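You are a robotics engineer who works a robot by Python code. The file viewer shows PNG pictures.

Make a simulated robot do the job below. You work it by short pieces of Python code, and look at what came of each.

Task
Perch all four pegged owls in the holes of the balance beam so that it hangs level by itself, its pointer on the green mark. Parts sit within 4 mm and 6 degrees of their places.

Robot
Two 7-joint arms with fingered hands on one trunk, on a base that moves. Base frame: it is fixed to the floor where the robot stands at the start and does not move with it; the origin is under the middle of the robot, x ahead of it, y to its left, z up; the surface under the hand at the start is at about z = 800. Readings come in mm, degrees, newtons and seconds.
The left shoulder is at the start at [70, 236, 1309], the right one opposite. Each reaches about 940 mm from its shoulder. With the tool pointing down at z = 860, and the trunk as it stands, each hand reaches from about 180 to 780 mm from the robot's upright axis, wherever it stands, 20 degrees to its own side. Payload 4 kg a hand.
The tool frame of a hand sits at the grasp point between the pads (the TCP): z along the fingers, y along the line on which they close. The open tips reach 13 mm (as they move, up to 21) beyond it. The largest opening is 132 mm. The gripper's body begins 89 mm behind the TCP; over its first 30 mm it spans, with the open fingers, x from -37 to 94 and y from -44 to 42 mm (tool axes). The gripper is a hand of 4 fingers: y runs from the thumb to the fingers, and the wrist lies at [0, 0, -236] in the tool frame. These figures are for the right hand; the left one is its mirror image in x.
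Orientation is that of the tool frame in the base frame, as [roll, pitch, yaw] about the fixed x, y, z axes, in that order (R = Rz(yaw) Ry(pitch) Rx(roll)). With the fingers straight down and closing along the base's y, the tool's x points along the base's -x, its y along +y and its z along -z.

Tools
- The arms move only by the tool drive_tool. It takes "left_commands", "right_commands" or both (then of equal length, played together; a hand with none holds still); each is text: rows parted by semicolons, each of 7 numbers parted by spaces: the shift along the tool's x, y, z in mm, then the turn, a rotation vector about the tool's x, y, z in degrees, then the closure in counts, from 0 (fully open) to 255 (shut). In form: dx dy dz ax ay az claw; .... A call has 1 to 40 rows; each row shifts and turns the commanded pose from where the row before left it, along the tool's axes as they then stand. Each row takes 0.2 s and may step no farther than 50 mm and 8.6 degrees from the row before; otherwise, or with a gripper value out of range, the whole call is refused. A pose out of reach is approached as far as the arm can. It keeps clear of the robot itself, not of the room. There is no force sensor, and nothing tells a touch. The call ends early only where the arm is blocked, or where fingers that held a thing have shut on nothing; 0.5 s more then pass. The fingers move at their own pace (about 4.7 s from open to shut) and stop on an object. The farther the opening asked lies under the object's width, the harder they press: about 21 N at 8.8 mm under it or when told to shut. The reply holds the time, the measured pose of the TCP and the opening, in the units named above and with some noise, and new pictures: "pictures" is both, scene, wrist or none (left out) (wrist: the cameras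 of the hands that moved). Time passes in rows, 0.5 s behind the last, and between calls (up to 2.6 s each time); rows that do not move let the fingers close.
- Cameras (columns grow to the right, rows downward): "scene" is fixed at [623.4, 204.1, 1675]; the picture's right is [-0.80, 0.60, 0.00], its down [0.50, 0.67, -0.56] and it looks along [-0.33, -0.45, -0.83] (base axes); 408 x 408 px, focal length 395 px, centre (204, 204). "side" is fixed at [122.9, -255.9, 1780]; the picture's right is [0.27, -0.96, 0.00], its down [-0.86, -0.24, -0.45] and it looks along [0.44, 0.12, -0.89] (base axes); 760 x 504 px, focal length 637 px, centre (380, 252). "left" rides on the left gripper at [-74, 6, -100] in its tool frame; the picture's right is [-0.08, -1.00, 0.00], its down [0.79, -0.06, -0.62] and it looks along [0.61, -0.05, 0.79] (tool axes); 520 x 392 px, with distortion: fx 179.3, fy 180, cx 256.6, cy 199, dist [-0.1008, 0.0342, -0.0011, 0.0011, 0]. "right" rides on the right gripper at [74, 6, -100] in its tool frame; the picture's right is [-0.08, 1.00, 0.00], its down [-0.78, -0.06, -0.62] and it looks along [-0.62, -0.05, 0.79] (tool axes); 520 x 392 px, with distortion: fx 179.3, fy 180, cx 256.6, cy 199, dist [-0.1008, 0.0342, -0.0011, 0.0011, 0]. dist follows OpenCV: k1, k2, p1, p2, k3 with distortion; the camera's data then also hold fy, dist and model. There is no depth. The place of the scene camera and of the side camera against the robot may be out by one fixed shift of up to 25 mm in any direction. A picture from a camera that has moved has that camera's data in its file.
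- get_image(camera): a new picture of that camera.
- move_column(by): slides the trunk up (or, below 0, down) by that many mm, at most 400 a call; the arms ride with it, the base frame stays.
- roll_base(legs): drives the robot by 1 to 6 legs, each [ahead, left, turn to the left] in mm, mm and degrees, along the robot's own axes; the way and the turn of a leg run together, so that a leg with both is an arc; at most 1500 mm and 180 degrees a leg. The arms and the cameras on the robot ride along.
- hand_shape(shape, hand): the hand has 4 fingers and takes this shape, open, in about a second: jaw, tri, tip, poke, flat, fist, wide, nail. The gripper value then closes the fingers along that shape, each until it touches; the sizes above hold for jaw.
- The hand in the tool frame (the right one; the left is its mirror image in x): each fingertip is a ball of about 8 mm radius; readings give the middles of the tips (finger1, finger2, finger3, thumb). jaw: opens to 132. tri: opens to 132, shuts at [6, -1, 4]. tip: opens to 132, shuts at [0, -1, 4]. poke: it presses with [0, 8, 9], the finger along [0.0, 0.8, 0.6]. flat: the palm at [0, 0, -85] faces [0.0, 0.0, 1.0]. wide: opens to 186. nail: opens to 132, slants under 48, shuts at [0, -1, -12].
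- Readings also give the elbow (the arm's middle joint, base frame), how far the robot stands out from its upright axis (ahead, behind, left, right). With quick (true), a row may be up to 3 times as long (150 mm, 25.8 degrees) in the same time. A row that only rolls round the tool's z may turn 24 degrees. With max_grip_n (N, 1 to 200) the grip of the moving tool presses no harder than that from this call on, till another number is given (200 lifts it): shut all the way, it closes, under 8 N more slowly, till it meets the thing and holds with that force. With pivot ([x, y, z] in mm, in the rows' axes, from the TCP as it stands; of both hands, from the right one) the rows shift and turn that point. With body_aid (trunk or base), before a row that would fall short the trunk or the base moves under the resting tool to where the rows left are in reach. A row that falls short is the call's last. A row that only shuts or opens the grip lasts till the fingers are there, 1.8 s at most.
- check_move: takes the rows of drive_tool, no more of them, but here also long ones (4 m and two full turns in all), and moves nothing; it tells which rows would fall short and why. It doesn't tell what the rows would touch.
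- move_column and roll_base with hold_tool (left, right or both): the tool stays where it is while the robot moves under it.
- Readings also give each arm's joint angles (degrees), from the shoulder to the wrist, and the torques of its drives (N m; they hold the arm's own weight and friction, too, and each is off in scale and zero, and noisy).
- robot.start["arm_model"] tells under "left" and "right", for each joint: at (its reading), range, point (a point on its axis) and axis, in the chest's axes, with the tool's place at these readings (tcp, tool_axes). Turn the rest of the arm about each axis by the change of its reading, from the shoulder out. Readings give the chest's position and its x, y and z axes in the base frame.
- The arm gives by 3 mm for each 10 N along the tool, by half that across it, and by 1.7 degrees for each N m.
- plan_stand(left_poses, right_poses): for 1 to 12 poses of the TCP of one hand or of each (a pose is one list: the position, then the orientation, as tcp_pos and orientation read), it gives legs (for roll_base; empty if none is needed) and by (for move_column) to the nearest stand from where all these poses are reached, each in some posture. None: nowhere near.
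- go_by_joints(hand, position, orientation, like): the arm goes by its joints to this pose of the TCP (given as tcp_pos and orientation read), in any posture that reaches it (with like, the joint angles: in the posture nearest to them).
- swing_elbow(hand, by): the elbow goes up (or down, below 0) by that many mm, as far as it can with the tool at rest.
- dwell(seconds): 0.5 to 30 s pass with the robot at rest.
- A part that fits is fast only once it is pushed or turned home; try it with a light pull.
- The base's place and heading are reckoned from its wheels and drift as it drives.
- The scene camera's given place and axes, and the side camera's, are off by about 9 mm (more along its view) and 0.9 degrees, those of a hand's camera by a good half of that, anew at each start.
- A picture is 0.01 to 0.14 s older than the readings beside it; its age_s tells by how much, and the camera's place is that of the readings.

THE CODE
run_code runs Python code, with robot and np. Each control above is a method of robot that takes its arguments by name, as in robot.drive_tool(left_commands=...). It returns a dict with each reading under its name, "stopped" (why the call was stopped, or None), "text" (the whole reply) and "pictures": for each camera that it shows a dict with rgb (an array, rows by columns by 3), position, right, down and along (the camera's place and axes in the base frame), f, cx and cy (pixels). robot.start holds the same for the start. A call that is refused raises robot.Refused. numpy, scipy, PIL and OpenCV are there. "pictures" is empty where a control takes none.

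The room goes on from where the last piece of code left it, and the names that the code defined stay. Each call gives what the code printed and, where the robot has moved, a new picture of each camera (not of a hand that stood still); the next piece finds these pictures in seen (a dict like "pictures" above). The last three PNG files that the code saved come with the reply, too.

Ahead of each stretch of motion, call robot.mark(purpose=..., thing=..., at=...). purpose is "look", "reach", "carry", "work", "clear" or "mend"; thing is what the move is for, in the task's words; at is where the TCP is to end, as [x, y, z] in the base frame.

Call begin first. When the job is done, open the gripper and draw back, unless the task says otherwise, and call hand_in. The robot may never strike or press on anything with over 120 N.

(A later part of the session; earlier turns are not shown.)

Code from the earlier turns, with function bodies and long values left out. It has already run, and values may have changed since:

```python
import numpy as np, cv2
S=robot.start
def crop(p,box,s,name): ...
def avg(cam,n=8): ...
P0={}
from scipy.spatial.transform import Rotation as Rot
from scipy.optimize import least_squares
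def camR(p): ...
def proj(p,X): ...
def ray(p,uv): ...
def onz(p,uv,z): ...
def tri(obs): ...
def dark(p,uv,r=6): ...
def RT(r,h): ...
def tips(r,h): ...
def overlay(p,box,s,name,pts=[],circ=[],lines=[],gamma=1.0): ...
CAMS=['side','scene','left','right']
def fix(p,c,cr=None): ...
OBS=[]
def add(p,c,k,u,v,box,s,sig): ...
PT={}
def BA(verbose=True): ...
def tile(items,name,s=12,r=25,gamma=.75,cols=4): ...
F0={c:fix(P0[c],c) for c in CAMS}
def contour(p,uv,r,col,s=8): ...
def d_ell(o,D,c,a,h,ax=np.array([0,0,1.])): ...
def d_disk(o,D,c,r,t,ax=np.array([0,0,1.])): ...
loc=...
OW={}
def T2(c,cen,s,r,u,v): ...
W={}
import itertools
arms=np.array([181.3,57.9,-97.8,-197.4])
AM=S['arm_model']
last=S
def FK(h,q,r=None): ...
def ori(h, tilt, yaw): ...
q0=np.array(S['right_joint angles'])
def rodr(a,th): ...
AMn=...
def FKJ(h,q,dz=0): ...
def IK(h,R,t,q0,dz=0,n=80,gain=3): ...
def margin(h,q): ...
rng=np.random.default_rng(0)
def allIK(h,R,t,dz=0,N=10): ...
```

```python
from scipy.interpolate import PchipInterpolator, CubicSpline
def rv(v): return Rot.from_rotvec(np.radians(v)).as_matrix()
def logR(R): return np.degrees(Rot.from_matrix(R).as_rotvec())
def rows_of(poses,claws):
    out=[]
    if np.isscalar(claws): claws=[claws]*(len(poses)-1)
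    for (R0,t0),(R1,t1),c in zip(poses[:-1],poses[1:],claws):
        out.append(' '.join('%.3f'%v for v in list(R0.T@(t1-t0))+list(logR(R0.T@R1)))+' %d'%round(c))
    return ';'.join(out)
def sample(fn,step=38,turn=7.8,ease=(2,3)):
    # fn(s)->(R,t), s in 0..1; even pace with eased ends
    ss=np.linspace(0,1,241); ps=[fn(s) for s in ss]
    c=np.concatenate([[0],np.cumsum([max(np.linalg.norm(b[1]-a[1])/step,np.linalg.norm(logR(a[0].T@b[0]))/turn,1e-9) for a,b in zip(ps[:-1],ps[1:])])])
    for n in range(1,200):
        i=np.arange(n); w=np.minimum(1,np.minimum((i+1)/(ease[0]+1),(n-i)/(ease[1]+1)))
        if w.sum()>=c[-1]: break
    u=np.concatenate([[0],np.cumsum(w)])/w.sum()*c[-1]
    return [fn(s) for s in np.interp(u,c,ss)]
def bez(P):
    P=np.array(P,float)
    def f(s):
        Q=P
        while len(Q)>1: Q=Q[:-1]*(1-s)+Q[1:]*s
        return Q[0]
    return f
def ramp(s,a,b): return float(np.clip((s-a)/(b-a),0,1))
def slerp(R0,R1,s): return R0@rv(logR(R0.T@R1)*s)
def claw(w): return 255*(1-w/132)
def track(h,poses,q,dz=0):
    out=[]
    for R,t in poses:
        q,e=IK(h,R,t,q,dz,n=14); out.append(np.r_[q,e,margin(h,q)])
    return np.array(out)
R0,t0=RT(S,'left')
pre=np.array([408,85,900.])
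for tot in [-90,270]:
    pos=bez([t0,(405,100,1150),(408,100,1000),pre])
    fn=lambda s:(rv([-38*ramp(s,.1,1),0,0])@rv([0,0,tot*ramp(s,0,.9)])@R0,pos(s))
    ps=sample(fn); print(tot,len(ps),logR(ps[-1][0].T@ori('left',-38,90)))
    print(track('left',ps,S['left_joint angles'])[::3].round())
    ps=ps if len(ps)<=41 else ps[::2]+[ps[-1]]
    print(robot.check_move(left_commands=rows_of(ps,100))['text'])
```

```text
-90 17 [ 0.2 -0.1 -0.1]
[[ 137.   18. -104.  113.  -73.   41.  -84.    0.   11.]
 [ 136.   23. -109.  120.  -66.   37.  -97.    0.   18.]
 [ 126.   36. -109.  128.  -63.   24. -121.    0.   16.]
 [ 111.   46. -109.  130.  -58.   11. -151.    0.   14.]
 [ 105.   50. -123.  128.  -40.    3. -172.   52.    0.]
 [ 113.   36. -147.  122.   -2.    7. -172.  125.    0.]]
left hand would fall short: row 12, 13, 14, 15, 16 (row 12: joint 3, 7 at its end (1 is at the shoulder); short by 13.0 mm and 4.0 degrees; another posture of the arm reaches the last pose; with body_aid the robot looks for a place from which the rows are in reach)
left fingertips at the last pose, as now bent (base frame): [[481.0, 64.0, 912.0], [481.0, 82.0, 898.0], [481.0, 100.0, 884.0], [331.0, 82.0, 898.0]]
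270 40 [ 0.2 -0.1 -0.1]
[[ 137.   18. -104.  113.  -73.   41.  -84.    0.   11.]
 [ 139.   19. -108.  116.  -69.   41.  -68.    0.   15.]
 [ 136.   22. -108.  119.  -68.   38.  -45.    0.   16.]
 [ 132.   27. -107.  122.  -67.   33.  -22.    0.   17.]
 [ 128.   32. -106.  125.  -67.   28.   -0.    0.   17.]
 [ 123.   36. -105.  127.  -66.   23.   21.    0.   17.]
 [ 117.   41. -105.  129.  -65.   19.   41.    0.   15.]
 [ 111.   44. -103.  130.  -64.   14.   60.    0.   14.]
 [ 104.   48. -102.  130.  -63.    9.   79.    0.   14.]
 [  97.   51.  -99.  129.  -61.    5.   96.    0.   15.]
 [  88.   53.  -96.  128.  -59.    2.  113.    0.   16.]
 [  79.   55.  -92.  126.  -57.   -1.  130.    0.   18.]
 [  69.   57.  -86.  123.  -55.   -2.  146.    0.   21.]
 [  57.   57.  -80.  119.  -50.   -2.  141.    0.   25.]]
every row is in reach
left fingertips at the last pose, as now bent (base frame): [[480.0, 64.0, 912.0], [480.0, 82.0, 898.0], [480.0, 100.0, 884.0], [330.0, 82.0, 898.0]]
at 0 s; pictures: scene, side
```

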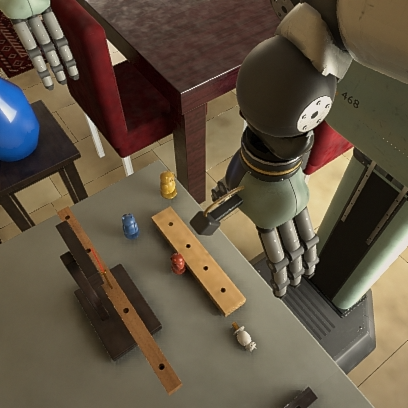

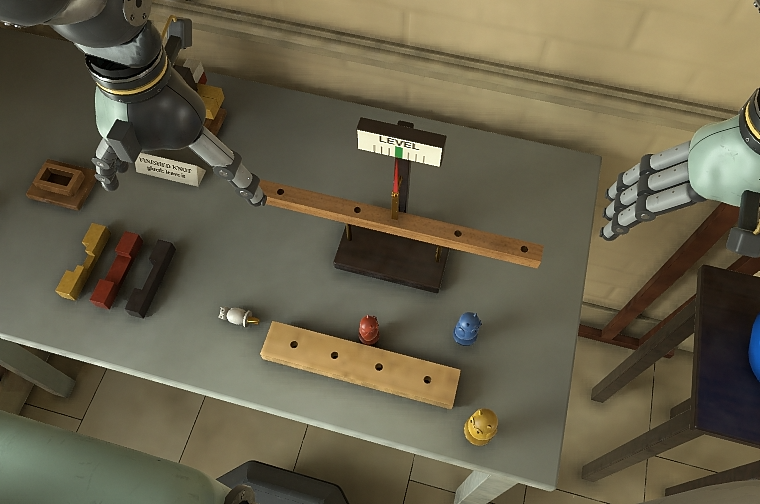

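```python
Rg=ori('left',-38,90); tg=np.array([408,62,818.])
ps=[(R0,t0),(rv([0,0,90])@R0,np.array([408,60,1110.])),(rv([0,0,180])@R0,np.array([408,80,1000.])),(Rg,pre),(Rg,tg)]
def carry_fn(Rg,tg,tilt1,yaw1,end):
    pos=bez([tg,tg+[0,0,200],(440,-150,1060),end+[-30,30,50],end])
    def fn(s):
        a=ramp(s,.08,.95)
        tilt=38+(tilt1-38)*a; yaw=-90+(yaw1+90)*a
        return ori('left',tilt,yaw)@rv([0,0,-180*(1-a)]),pos(s)
    return fn
for yaw in [-50,-60,-70]:
    fn=carry_fn(Rg,tg,52,yaw,np.array([582,-345,990.])); print(logR(fn(0)[0].T@Rg))
    cp=sample(fn); print(len(cp)); print(track('left',cp,[29,46,-56,106,-57,-9,123])[::4].round())
    p2=ps+cp[2::2]+[cp[-1],(cp[-1][0],cp[-1][1]-[0,0,45]),(cp[-1][0],cp[-1][1]-[0,-10,75])]
    print(robot.check_move(left_commands=rows_of(p2,100))['text'])
```

```text
[0. 0. 0.]
26
[[ 31.  45. -57. 106. -58. -11. 125.   0.  26.]
 [ 43.  48. -60. 119. -62. -10. 132.   0.  22.]
 [ 58.  41. -68. 123. -59. -16. 119.   0.  21.]
 [ 69.  26. -77. 116. -55. -23.  98.   0.  28.]
 [ 75.  11. -84. 101. -48. -29.  69.   0.  34.]
 [ 77.  -2. -90.  84. -39. -31.  36.   0.  21.]
 [ 74. -11. -92.  71. -31. -34.   7.   0.  12.]]
every row is in reach
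left fingertips at the last pose, as now bent (base frame): [[518.0, -375.0, 897.0], [527.0, -385.0, 915.0], [536.0, -396.0, 933.0], [641.0, -288.0, 915.0]]
[0. 0. 0.]
27
[[ 31.  45. -57. 106. -58. -11. 125.   0.  26.]
 [ 43.  48. -60. 118. -62.  -9. 132.   0.  22.]
 [ 58.  42. -69. 122. -59. -12. 118.   0.  22.]
 [ 69.  28. -77. 116. -55. -18.  96.   0.  28.]
 [ 75.  14. -83. 102. -48. -21.  68.   0.  36.]
 [ 77.   2. -88.  86. -39. -22.  35.   0.  25.]
 [ 76.  -7. -92.  72. -31. -23.   3.   0.  16.]]
every row is in reach
left fingertips at the last pose, as now bent (base frame): [[512.0, -363.0, 897.0], [519.0, -375.0, 915.0], [526.0, -388.0, 933.0], [648.0, -299.0, 915.0]]
[0. 0. 0.]
27
[[ 31.  45. -57. 106. -58. -11. 125.   0.  26.]
 [ 44.  48. -61. 118. -62.  -9. 131.   0.  22.]
 [ 59.  41. -69. 121. -59. -10. 115.   0.  23.]
 [ 70.  29. -77. 114. -54. -13.  92.   0.  30.]
 [ 76.  15. -83. 100. -47. -14.  62.   0.  37.]
 [ 78.   3. -88.  83. -39. -13.  28.   0.  26.]
 [ 76.  -6. -92.  68. -32. -11.  -5.   0.  17.]]
every row is in reach
left fingertips at the last pose, as now bent (base frame): [[508.0, -351.0, 896.0], [513.0, -364.0, 914.0], [518.0, -377.0, 933.0], [654.0, -312.0, 915.0]]
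at 0 s; pictures: scene, side
```

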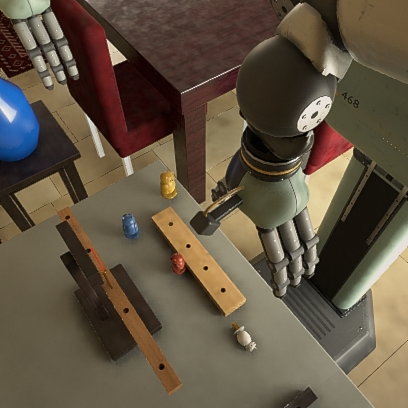

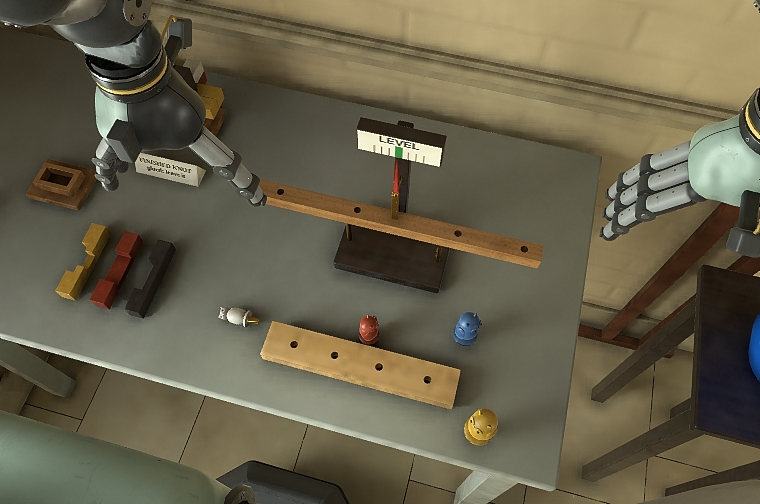

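```python
CMD={h:RT(S,h) for h in ['left','right']}; CL={'left':0,'right':0}
def show(r,h):
    print(r['stopped'],'t',r['clock'],r[h+'_tcp_pos'],r[h+'_orientation'],'w',r[h+'_width']); print(' tips',r[h+'_fingertips']); print(' q',r[h+'_joint angles'],'tau',r[h+'_joint torques'],'chest',r['chest position'],r['robot x, y, heading'])
    R,t=RT(r,h); print(' err',t-CMD[h][1],logR(R@CMD[h][0].T))
def play(h,ps,cl=None,**kw):
    global last
    cl=CL[h] if cl is None else cl
    ps=[CMD[h]]+list(ps[1:])
    r=robot.drive_tool(**{h+'_commands':rows_of(ps,cl)},**kw); last=r
    CMD[h]=ps[-1] if not r['stopped'] else RT(r,h); CL[h]=cl if np.isscalar(cl) else cl[-1]
    show(r,h)
    if r['stopped']: print(r['text'])
    return r
robot.mark(purpose='reach',thing='white owl',at=[408,64,818])
r=robot.hand_shape(shape='tip',hand='left'); show(r,'left')
pos=bez([t0,(408,70,1100),(408,75,985)])
ps=sample(lambda s:(R0@rv([0,0,-185*s]),pos(s)),turn=18,ease=(1,1))
try: r=play('left',ps,claw(56))
except robot.Refused as e:
    print(e); ps=sample(lambda s:(R0@rv([0,0,-185*s]),pos(s)),turn=8.4,ease=(1,1)); r=play('left',ps,claw(56))
print(r['text'])
P1={c:avg(c,4)[0] for c in ['left','side','scene']}; r1=r
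overlay(fix(P1['left'],'left'),(0,0,520,392),3,'a.png',pts=[PT[k] for k in ['R1','R2','R3','R4','B1','B2','Kfl','Knl','Pnl','PV']],circ=[(t,8) for t in tips(r,'left')],gamma=.7)
```

```text
None t 0.9 [409.6, 36.2, 1212.6] [179.8, -0.1, 179.9] w 131.7
 tips [[-23.4, 98.9, -9.0], [0.0, 73.9, 4.9], [23.2, 98.6, -9.2], [0.8, -75.9, 2.8]]
 q [131.2, 19.3, -96.7, 113.2, -80.8, 38.4, -85.3] tau [15.96, 1.73, 7.08, -4.89, -0.06, 0.08, 0.17] chest [3.6, -2.7, 1308.4] [0.1, -0.5, -0.3]
 err [-0.3  0.   0.4] [0. 0. 0.]
row 2 steps farther than a row can; nothing moved
None t 7.0 [407.0, 75.0, 986.9] [-179.9, 0.2, 4.9] w 56.5
 tips [[-23.7, 103.4, -12.3], [0.3, 36.8, 5.4], [22.8, 102.7, -12.4], [-0.1, -38.2, 3.4]]
 q [107.9, 22.6, -112.0, 122.4, -68.7, 6.2, 102.6] tau [17.44, 0.24, 7.78, -1.19, 0.11, 0.11, 0.12] chest [3.7, -2.6, 1308.9] [0.1, -0.5, -0.3]
 err [-1.   0.   1.9] [-0.12  0.11  0.  ]
clock: 7.0
left_tcp_pos: [407.0, 75.0, 986.9]
left_orientation: [-179.9, 0.2, 4.9]
left_width: 56.5
left_shape: tip
left_fingertips: [[-23.7, 103.4, -12.3], [0.3, 36.8, 5.4], [22.8, 102.7, -12.4], [-0.1, -38.2, 3.4]]
left_joint angles: [107.9, 22.6, -112.0, 122.4, -68.7, 6.2, 102.6]
left_joint torques: [17.44, 0.24, 7.78, -1.19, 0.11, 0.11, 0.12]
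left_elbow: [389.4, 341.2, 1397.2]
right_tcp_pos: [480.2, -463.1, 1221.1]
right_orientation: [179.9, -0.1, -179.9]
right_width: 131.7
right_shape: jaw
right_fingertips: [[22.7, 74.3, 4.5], [-0.3, 74.4, 5.2], [-23.2, 74.0, 5.0], [0.0, -74.8, 3.6]]
right_joint angles: [-18.4, 136.0, 17.3, 95.0, -77.1, 42.2, 24.9]
right_joint torques: [9.44, 12.61, 5.53, -7.91, 0.01, -0.12, -0.05]
right_elbow: [179.5, -468.7, 1545.5]
left joints allow a turn about the tool's z of: [280.0, -70.0]
trunk travel left (down, up): [-788.0, 152.0]
robot x, y, heading: [0.1, -0.5, -0.3]
stands out: [533.0, 288.0, 412.0, 552.0]
chest position: [3.7, -2.6, 1308.9]
chest axes: [[1.0, 0.0, -0.0031], [0.0, 1.0, 0.0012], [0.0031, -0.0012, 1.0]]
at 7 s; pictures: scene, left, side, a.png
```

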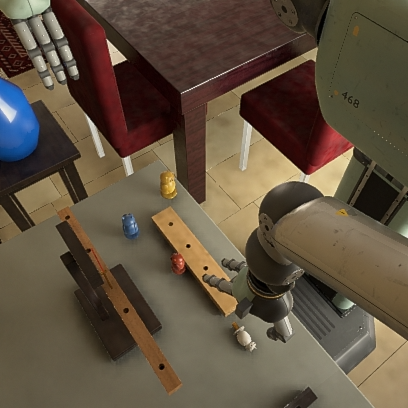

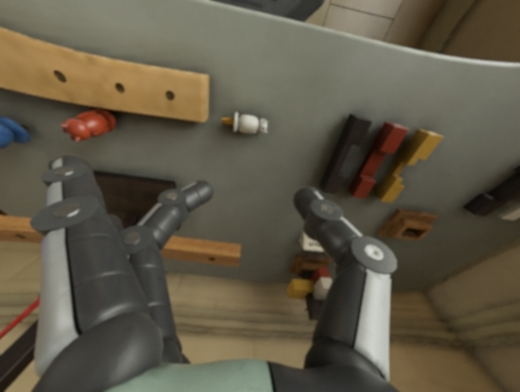

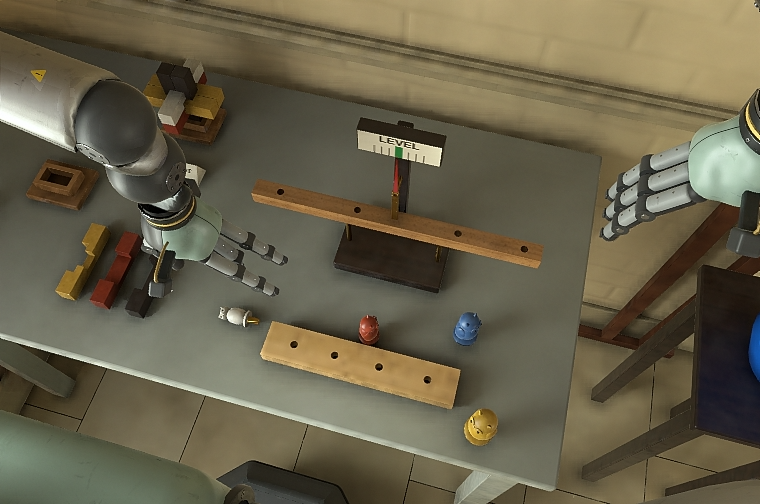

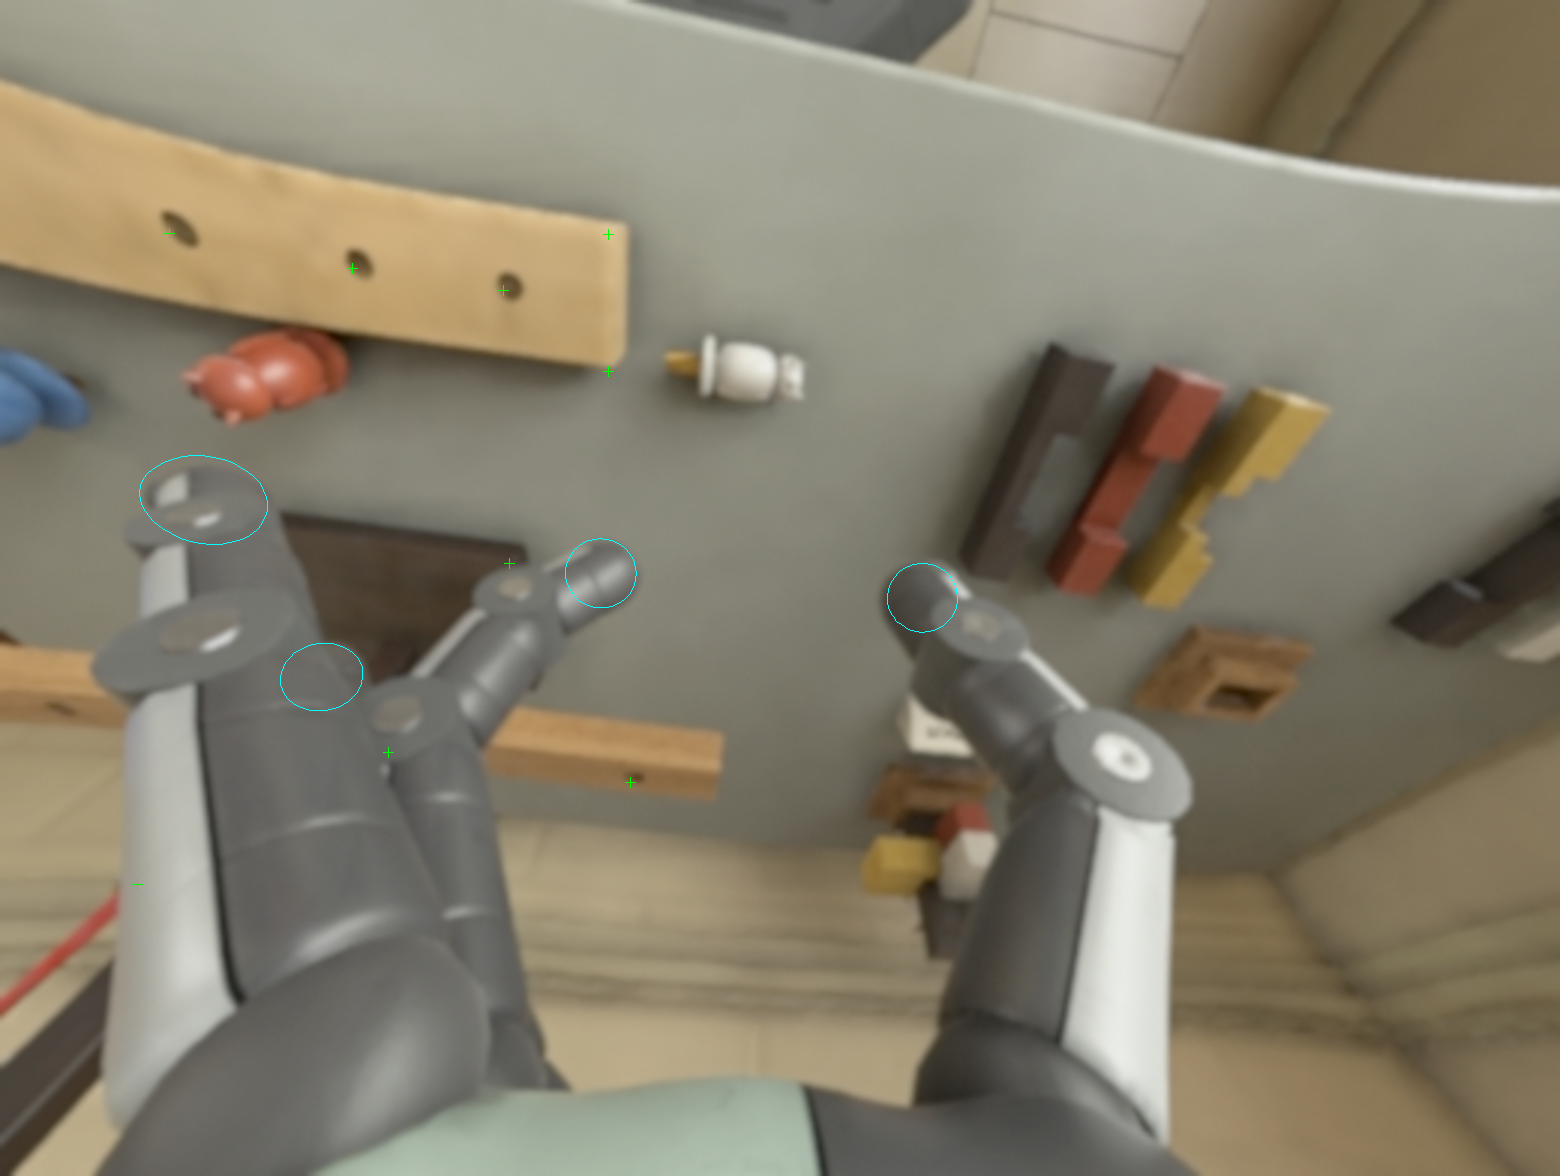

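```python
for k,uv,rr in [('R1',(510/3,286/3),9),('R2',(360/3,263/3),10),('R3',(180/3,228/3),12)]:
    OBS.append((P1['left'],'left',k,dark(P1['left'],uv,rr),.4))
add(P1['left'],'left','B1',634,777,(0,0),3,.5); add(P1['left'],'left','B3',62,709,(0,0),3,.7)
tl=tips(r1,'left')
OBS.append((P1['left'],'left',tl[1],np.array([601,575])/3,1.2)); OBS.append((P1['left'],'left',tl[3],np.array([921,598])/3,1.2))
OBS.append((P1['side'],'side',tl[0],np.array([271,290.]),1.5)); OBS.append((P1['side'],'side',tl[2],np.array([281,259.]),1.5))
BA()
Ra,ta=CMD['left']; pre=np.array([409,68,866.])
pos=bez([ta,(408,75,920),pre])
ps=sample(lambda s:(slerp(Ra,Rg,s),pos(s)),turn=8.2,ease=(1,2))
r=play('left',ps)
P2={c:avg(c,4)[0] for c in ['left','side','scene']}; r2=r
overlay(fix(P2['left'],'left'),(0,0,520,392),3,'a.png',pts=[PT[k] for k in ['R1','R2','R3','R4','B1','B2','Kfl','Knl','Pnl','PV']],circ=[(t,8) for t in tips(r,'left')],gamma=.7)
```

```text
side [-8.18 16.41 13.47 -0.02  0.36  0.53] [2.74 2.22 1.33 0.15 0.18 0.12]
scene [ 8.23 -0.94 22.56 -0.07 -0.35 -0.44] [1.87 1.66 1.33 0.11 0.14 0.1 ]
left [ 2.7  -5.14  3.32 -0.01 -0.29 -0.4 ] [0.57 0.62 0.8  0.12 0.1  0.12]
right [ 5.62 -3.33  0.27  0.41 -0.51 -0.18] [0.77 0.77 1.13 0.15 0.14 0.11]
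B1 [581.73  34.99 924.51] [0.6  0.57 1.09]
B2 [581.72 -88.85 924.59] [0.58 0.61 1.06]
B3 [ 581.8  -245.08  924.51] [0.82 0.74 1.09]
B4 [ 582.13 -344.96  924.29] [0.83 0.83 1.07]
Dbl [ 590.94  -91.52 1070.23] [1.28 1.33 1.54]
Dbr [ 590.97 -202.87 1070.17] [1.39 1.11 1.57]
Dtl [ 591.7   -91.67 1110.33] [1.24 1.34 1.35]
Dtr [ 591.98 -202.41 1110.46] [1.32 1.09 1.39]
Kfl [410.06   3.86 825.18] [0.81 0.92 1.25]
Kfr [ 410.77 -297.38  825.22] [1.06 1.13 1.25]
Knl [354.76   3.56 826.24] [0.99 1.03 2.95]
Knr [ 355.12 -297.12  826.9 ] [1.06 1.13 2.41]
PV [ 581.01 -146.24  994.77] [1.06 1.02 1.73]
Pnl [532.82 -58.51 819.06] [0.98 1.01 2.01]
Pnr [ 533.36 -236.41  818.94] [1.13 1.21 2.02]
R1 [382.09 -41.95 825.19] [0.43 0.48 1.24]
R2 [ 381.92 -107.06  825.21] [0.48 0.53 1.2 ]
R3 [ 381.91 -177.11  825.26] [0.56 0.62 1.16]
R4 [ 382.03 -252.19  825.32] [0.68 0.71 1.21]
ST [ 581.86 -147.11  924.32] [1.12 1.12 1.12]
shift [-11.53   0.49 -14.34] rms 0.4444226172156861
None t 10.5 [408.6, 66.2, 867.4] [179.5, 37.9, 89.9] w 56.5
 tips [[-23.7, 103.4, -12.3], [0.3, 36.8, 5.4], [22.8, 102.7, -12.4], [-0.1, -38.2, 3.4]]
 q [74.9, 52.4, -109.3, 116.9, -32.5, -1.5, 144.1] tau [15.36, 1.63, 7.99, 3.17, 1.05, 0.44, 0.12] chest [3.0, -0.3, 1308.2] [0.1, -0.5, -0.3]
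 err [-0.4 -1.8  1.4] [ 0.1  -0.39  0.21]
at 11 s; pictures: scene, left, side, a.png
```

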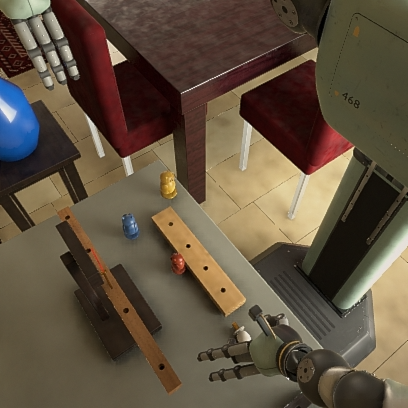

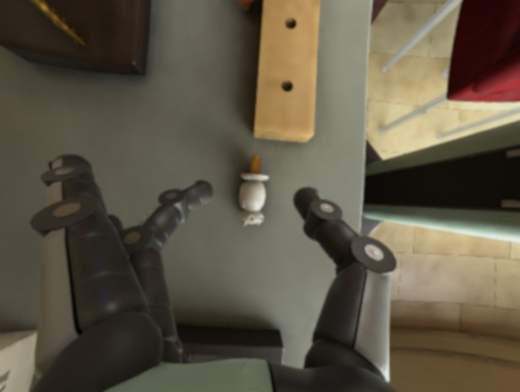

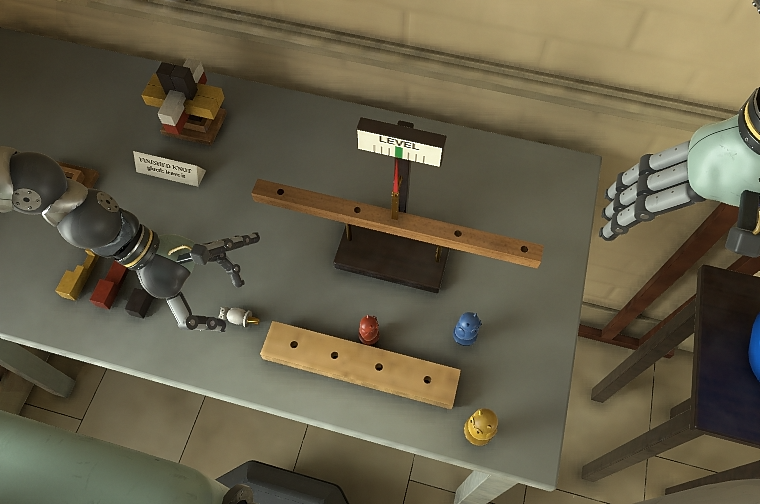

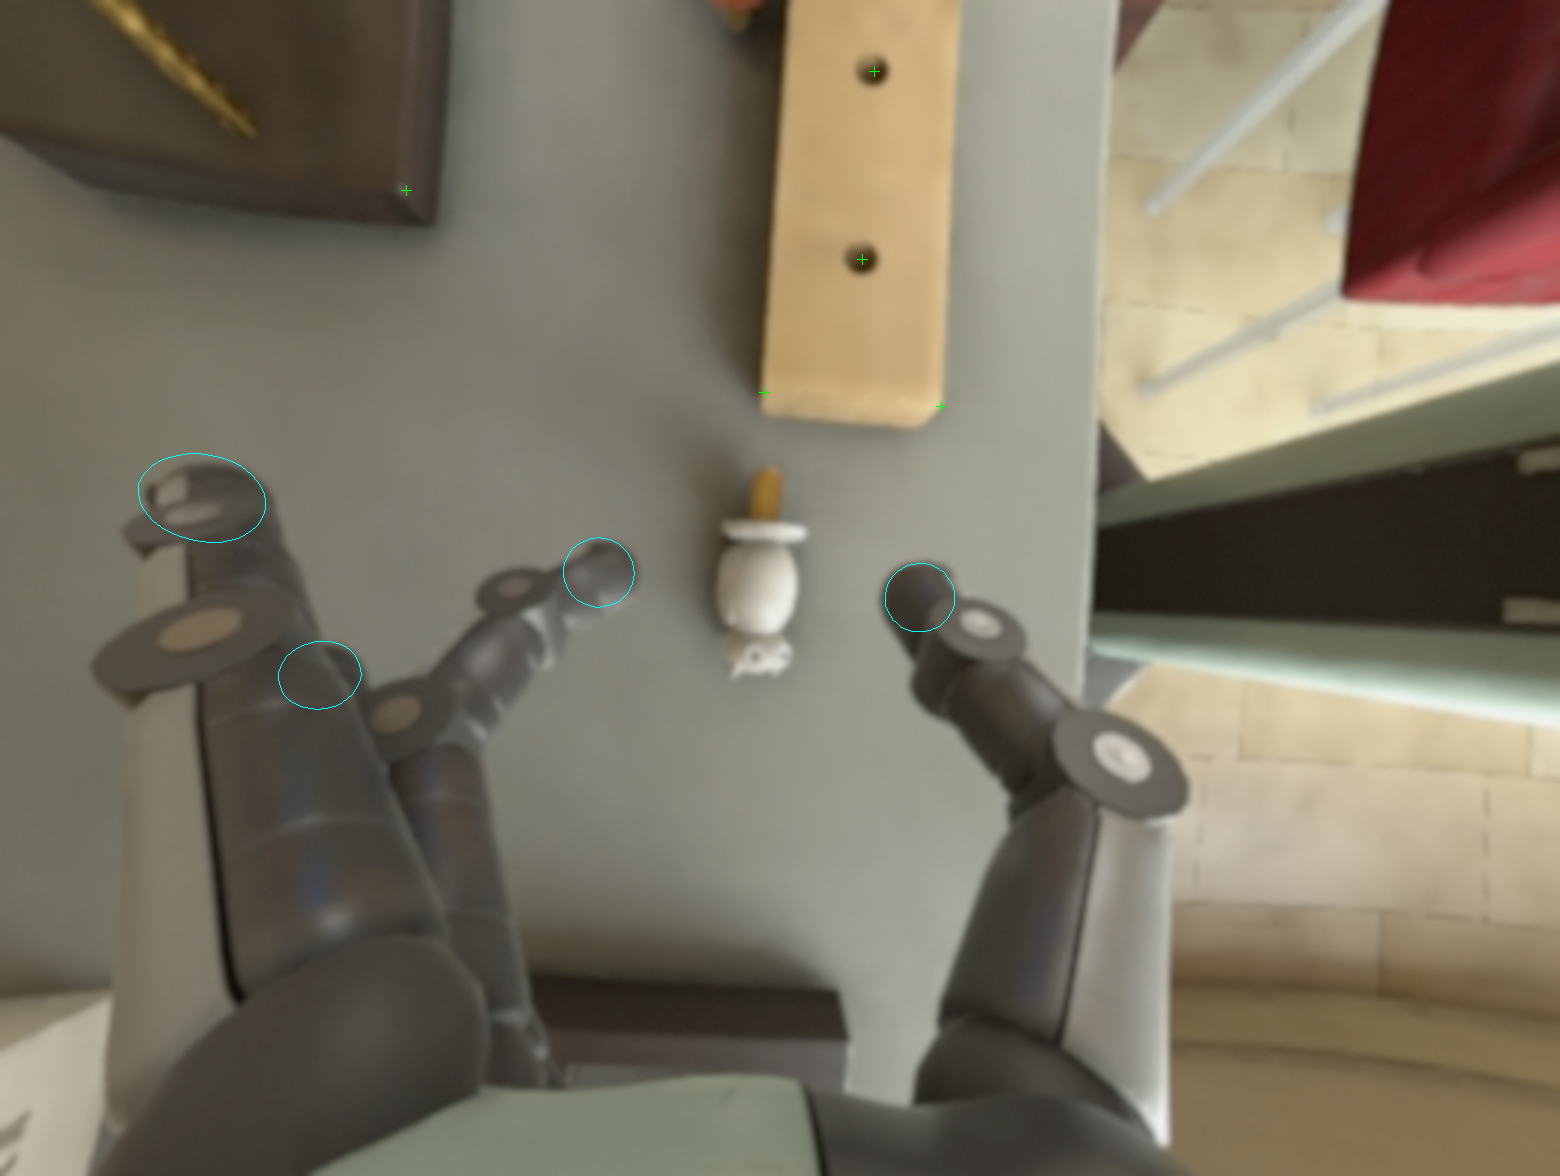

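```python
for k,uv,rr in [('R1',(861/3,259/3),10),('R2',(872/3,70/3),10)]:
    OBS.append((P2['left'],'left',k,np.array(uv),.5))
add(P2['left'],'left','Pnl',406,191,(0,0),3,.8)
tl=tips(r2,'left')
OBS.append((P2['side'],'side',tl[0],np.array([253,238.]),1.5)); OBS.append((P2['side'],'side',tl[1],np.array([238,281.]),1.5))
BA(False); print({k:PT[k] for k in ['R1','B1','B2','B3','B4','PV','ST']})
F0={c:fix(P0[c],c) for c in CAMS}; L1=fix(P1['left'],'left'); L2=fix(P2['left'],'left')
def zat(p,uv,xy): 
    s=least_squares(lambda z:proj(p,[xy[0],xy[1],z[0]])[0]-uv,[800.]); return s.x[0],s.fun
print(zat(L2,np.array([436,225])/3,PT['Pnl']),zat(L2,np.array([915,428])/3,PT['Knl']))
print('post foot',onz(L2,np.array([252,132])/3,PT['Pnl'][2]), onz(F0['side'],(240+438/4,100+560/4),PT['Pnl'][2]),onz(F0['side'],(240+789/4,100+645/4),PT['Pnl'][2]))
overlay(L2,(210,145,300,235),12,'a.png'); overlay(L1,(210,95,280,150),14,'b.png')
```

```text
side [-8.93 16.44 13.61 -0.01  0.42  0.53] [2.63 2.16 1.3  0.14 0.17 0.11]
scene [ 8.37 -0.97 22.57 -0.08 -0.37 -0.42] [1.82 1.64 1.31 0.11 0.13 0.1 ]
left [ 2.83 -4.71  3.45  0.06 -0.29 -0.39] [0.54 0.5  0.75 0.11 0.1  0.12]
right [ 5.63 -3.34  0.23  0.4  -0.54 -0.18] [0.77 0.77 1.12 0.14 0.13 0.1 ]
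shift [-11.66   0.84 -14.33] rms 0.46777746444008006
{'R1': array([382.33, -42.12, 824.94]), 'B1': array([581.99,  34.82, 924.26]), 'B2': array([581.94, -89.05, 924.37]), 'B3': array([ 582.07, -245.29,  924.26]), 'B4': array([ 582.34, -345.22,  924.08]), 'PV': array([ 581.19, -146.41,  994.63]), 'ST': array([ 582.09, -147.32,  924.09])}
(np.float64(802.078458174954), array([-0.2 ,  0.16])) (np.float64(801.6139711751), array([0.47, 0.47]))
post foot [582.74 -72.14 818.57] [581.93 -71.94 818.57] [ 581.83 -222.52  818.57]
at 11 s; pictures: a.png, b.png
```

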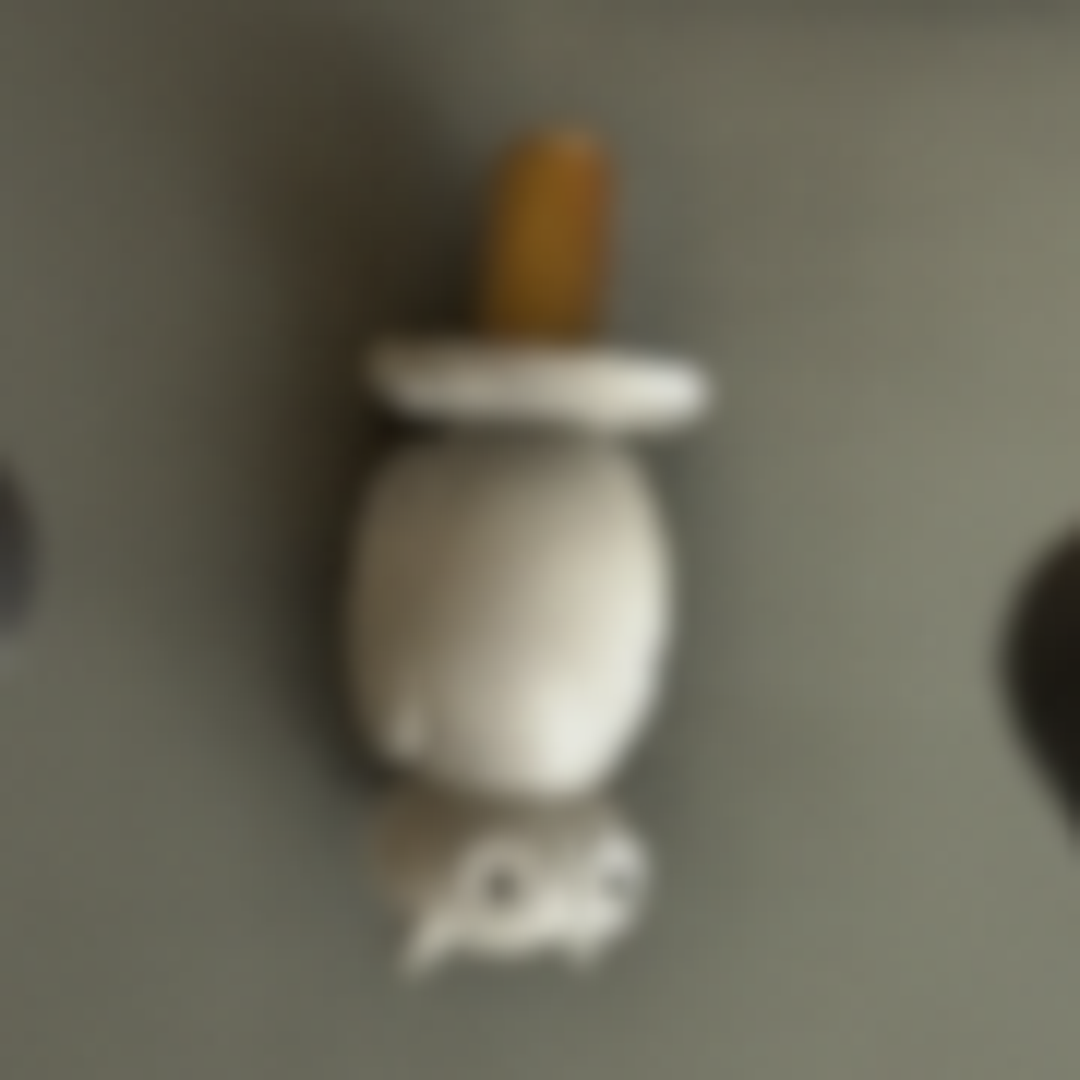

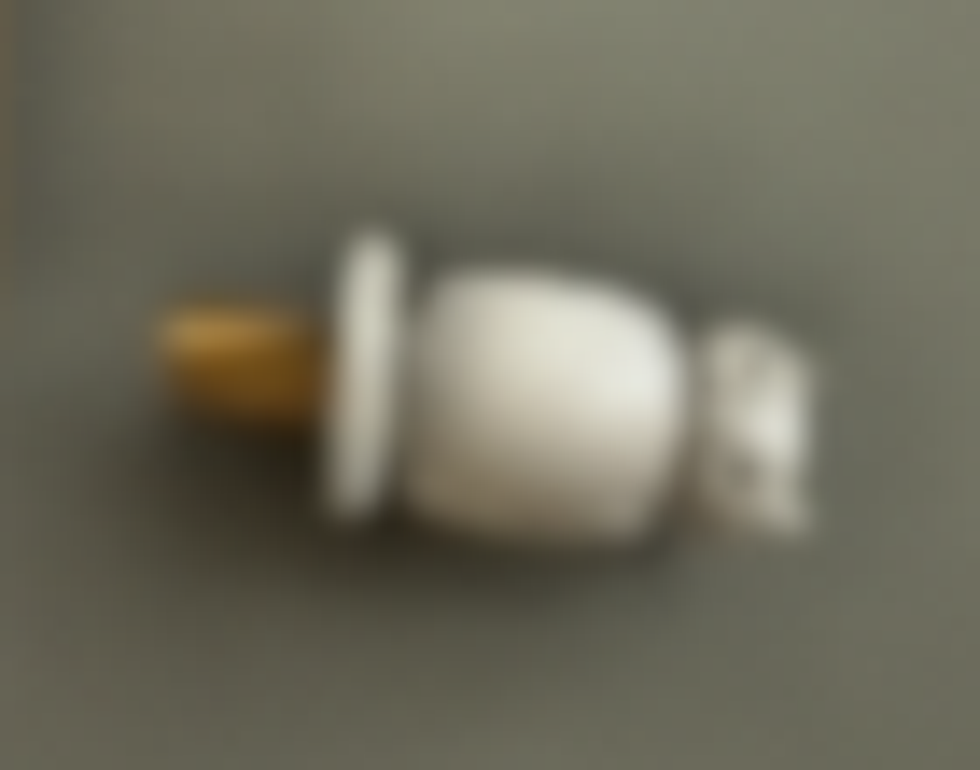

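```python
d=dict(eye1=((113,218),(412,428),(503,886),(748,470)),eye2=((97,295),(456,393),(622,882),(752,372)),peg=((548,352),(147,92),(556,128),(155,352)),body=((285,292),(303,320),(510,612),(545,405)),head=((135,255),(398,440),(497,850),(735,430)),disk=((422,322),(222,200),(535,378),(364,378)))
for n,(a,b,c,e) in d.items():
    W[n],er=tri([T2('side',(238,317),12,25,*a),T2('scene',(244,337),15,20,*b),(L2,np.array([210,145])+np.array(c)/12),(L1,np.array([210,95])+np.array(e)/14)]); print(n,W[n],er)
dist=np.linalg.norm(W['body']-L2['position']); k=dist/179.3/12
print('body dia',322*k,'disk',350*k,'peg',125*k,'head',262*k)
print(L2['position'])
OW2={}
for col in loc:
    data=[]
    for c,uv in loc[col].items():
        ct=contour(F0[c],uv,26,col); data.append((F0[c]['position'],np.array([ray(F0[c],q) for q in ct]),{'side':1,'scene':.8,'right':.7,'left':.5}[c]))
    if col=='red':
        ct=contour(L1,(89,125),32,col); data.append((L1['position'],np.array([ray(L1,q) for q in ct]),1))
    k={'red':.76,'blue':.88,'yellow':1}[col]
    x0=np.array([OW[col][0],OW[col][1],818,22*k,822+24*k,20*k,26*k,822+54*k,17*k,15*k])
    def res(x):
        r=[]
        for o,D,w in data:
            r.append(w*np.min([d_disk(o,D,np.array([x[0],x[1],x[2]]),x[3],4),d_ell(o,D,np.array([x[0],x[1],x[4]]),x[5],x[6]),d_ell(o,D,np.array([x[0],x[1],x[7]]),x[8],x[9])],0))
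        r.append((x-x0)/3); r.append([(x[9]-.85*x[8])*5]); return np.concatenate(r)
    s=least_squares(res,x0,loss='soft_l1',f_scale=.5); OW2[col]=s.x; print(col,s.x,np.median(abs(s.fun)))
```

```text
eye1 [406.98  85.44 821.94] [array([0. , 0.2]), array([ 0.1, -0.1]), array([-0.2,  0.5]), array([-0.8, -0.1])]
eye2 [397.74  84.74 818.61] [array([ 0.1, -0. ]), array([ 0.3, -0.3]), array([-0.4,  0.4]), array([-0.4, -0.3])]
peg [406.52  25.27 816.5 ] [array([ 0.2, -0. ]), array([-0.5, -0.7]), array([0.2, 0.4]), array([0.1, 0.2])]
body [407.42  64.04 809.67] [array([ 0.1, -0. ]), array([0.1, 0.3]), array([0.1, 0.4]), array([-0.8,  0. ])]
head [407.    84.17 809.78] [array([0.6, 0.2]), array([0.1, 0.1]), array([0.3, 0.9]), array([-0.9,  0.2])]
disk [406.93  44.81 812.25] [array([-0.4,  0.1]), array([0. , 0.3]), array([-0.1,  0.3]), array([-1., -0.])]
body dia 26.733153537189274 disk 29.057775583901385 peg 10.377776994250494 head 21.751820579949037
[410.03  66.62 988.26]
red [ 429.19 -148.4   813.79   15.8   835.76   15.66   29.75  864.86   13.1    11.13] 0.6372649895916702
blue [ 469.06 -291.88  816.87   18.18  842.41   17.33   23.39  872.08   15.19   12.92] 0.30584417529896446
yellow [ 330.79 -341.4   817.39   21.04  844.94   19.61   25.4   878.34   17.25   14.68] 0.39631213892325245
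at 11 s; pictures: none, as the robot has not moved
```

```python
def line(h,R1,t1,step=20,turn=5,ease=(1,2),via=None):
    Ra,ta=CMD[h]; pos=bez([ta]+(via or [])+[t1])
    return sample(lambda s:(slerp(Ra,R1,s),pos(s)),step=step,turn=turn,ease=ease)
def pinch(r,h): T=tips(r,h); return (T[1]+T[3])/2
Rg=rv([0,-3,0])@ori('left',-45,89.5)
tg=np.array([407.3,64,812])-Rg@np.array([.1,-.7,4.4])-np.array([-.4,-1.5,1.2])
r=play('left',line('left',Rg,tg),claw(44))
print(pinch(r,'left'),tips(r,'left'))
P3={c:avg(c,4)[0] for c in ['left']}; r3=r
overlay(fix(P3['left'],'left'),(170,110,340,260),7,'a.png',pts=[W['body'],W['peg'],W['disk'],W['eye1'],W['eye2']],circ=[(t,8) for t in tips(r,'left')],gamma=.7)
```

```text
None t 11.8 [406.9, 69.1, 815.8] [175.6, 45.2, 86.2] w 44.2
 tips [[-23.6, 98.9, -9.4], [-0.1, 30.4, 4.5], [22.5, 98.4, -9.3], [-0.2, -31.5, 3.3]]
 q [64.9, 52.7, -110.2, 108.5, -20.2, 4.2, 131.2] tau [15.2, 3.85, 7.6, 4.13, 1.2, 0.68, 0.1] chest [2.9, -0.2, 1308.2] [0.1, -0.5, -0.3]
 err [-1.36  0.57  1.78] [-0.31 -0.1  -0.19]
[406.46  66.23 813.14] [[504.27  58.03 844.5 ]
 [437.38  65.47 814.35]
 [505.92  90.37 811.69]
 [375.54  66.98 811.92]]
at 12 s; pictures: scene, left, side, a.png
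```

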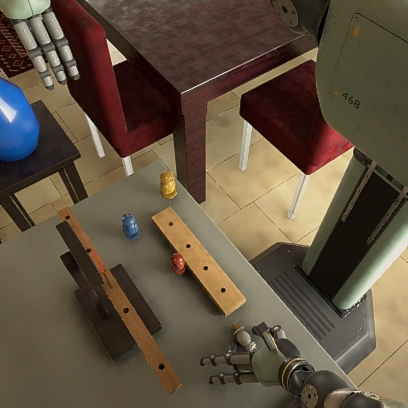

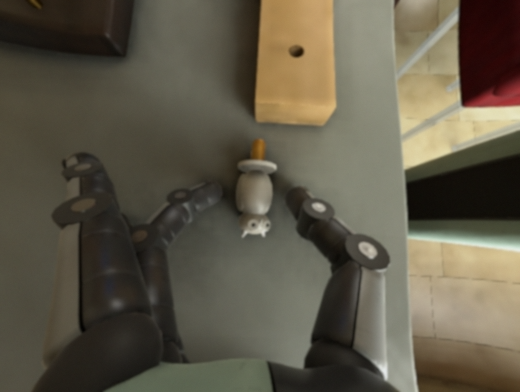

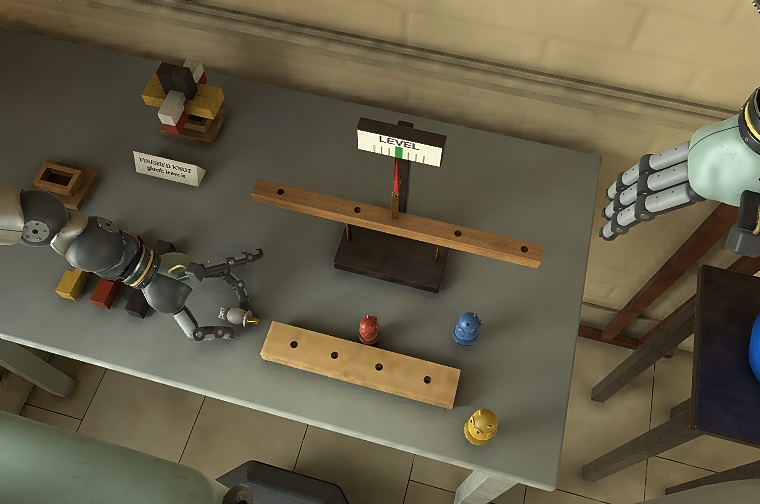

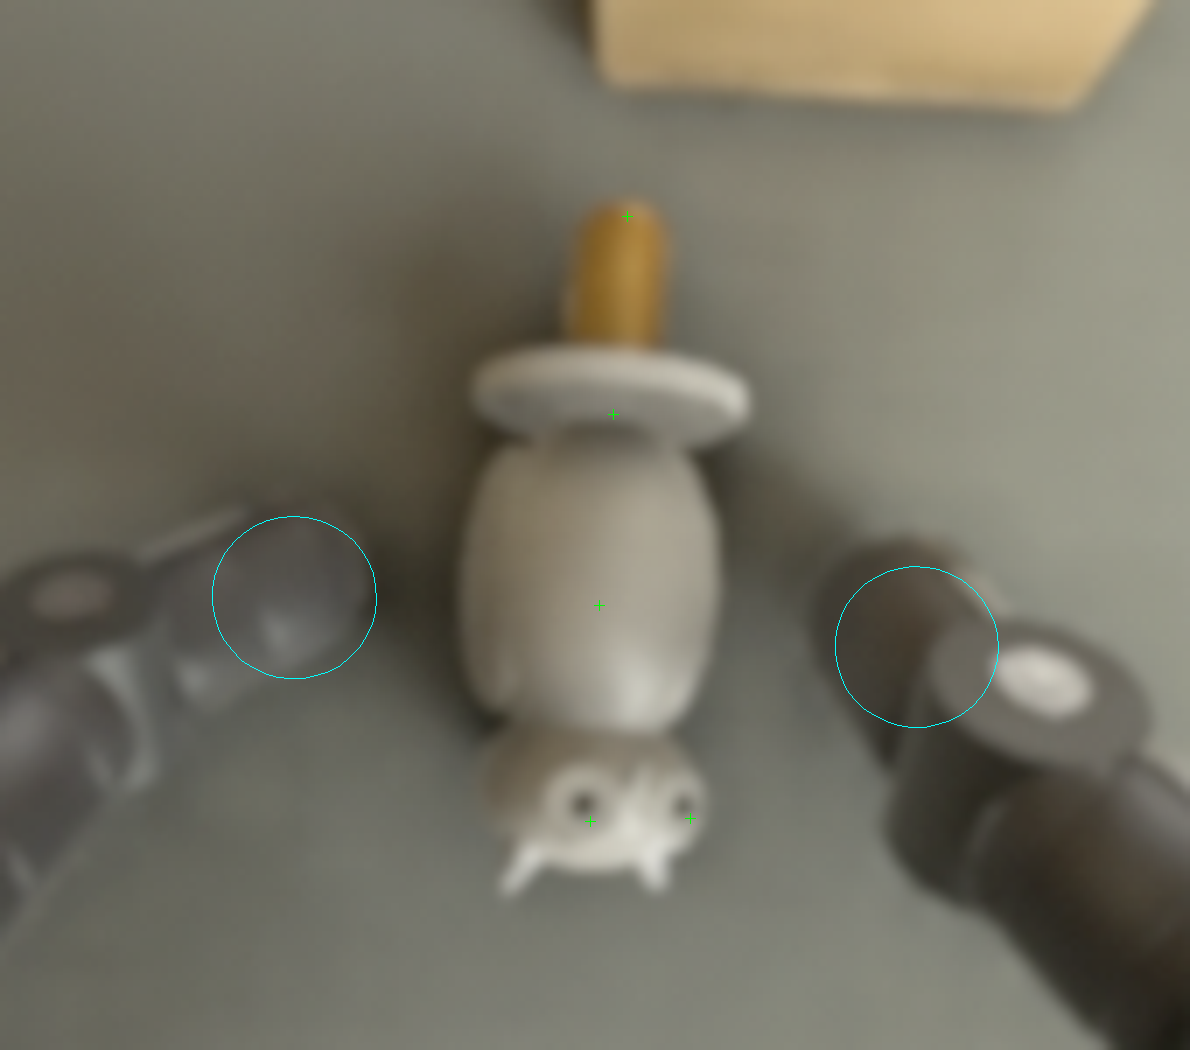

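```python
CT={}
for h in ['left','right']:
    R,t=RT(S,h); p=S['pictures'][h]; CT[h]=(R.T@camR(p),R.T@(p['position']-t))
def tool_of(p,h):
    R=camR(p)@CT[h][0].T; return R,p['position']-R@CT[h][1]
g=robot.get_image(camera='left'); print(g.keys()); print(CT['left'][1],tool_of(g['pictures']['left'],'left')[1],tool_of(P3['left'],'left')[1],tool_of(P2['left'],'left')[1])
Ra,ta=CMD['left']; tb=ta+[.5,-2.4,-1]
r=play('left',[CMD['left'],(Ra,tb),(Ra,tb),(Ra,tb)],[claw(36),255,255],max_grip_n=12)
print(pinch(r,'left'))
P4={c:avg(c,4)[0] for c in ['left']}; r4=r
overlay(fix(P4['left'],'left'),(170,110,340,260),7,'a.png',pts=[W['body'],W['peg'],W['disk'],W['eye1'],W['eye2']],circ=[(t,8) for t in tips(r,'left')],gamma=.7)
```

```text
dict_keys(['stopped', 'text', 'taken', 'pictures'])
[ -73.51    5.68 -101.81] [409.2   66.71 814.98] [409.2   66.71 814.98] [408.09  66.66 866.07]
None t 13.3 [408.4, 65.9, 814.6] [174.9, 45.0, 85.9] w 26.3
 tips [[-22.6, 85.2, 1.6], [0.0, 16.2, 2.7], [22.9, 88.9, -2.0], [0.0, -20.6, 1.7]]
 q [64.7, 52.3, -110.1, 108.6, -19.9, 3.4, 131.0] tau [13.17, 3.56, 6.03, 3.62, 0.51, 0.68, 0.27] chest [2.9, -0.3, 1308.2] [0.1, -0.5, -0.3]
 err [-0.36 -0.23  1.58] [-0.14 -0.6   0.  ]
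[406.29  64.36 812.91]
at 13 s; pictures: scene, left, side, a.png
```

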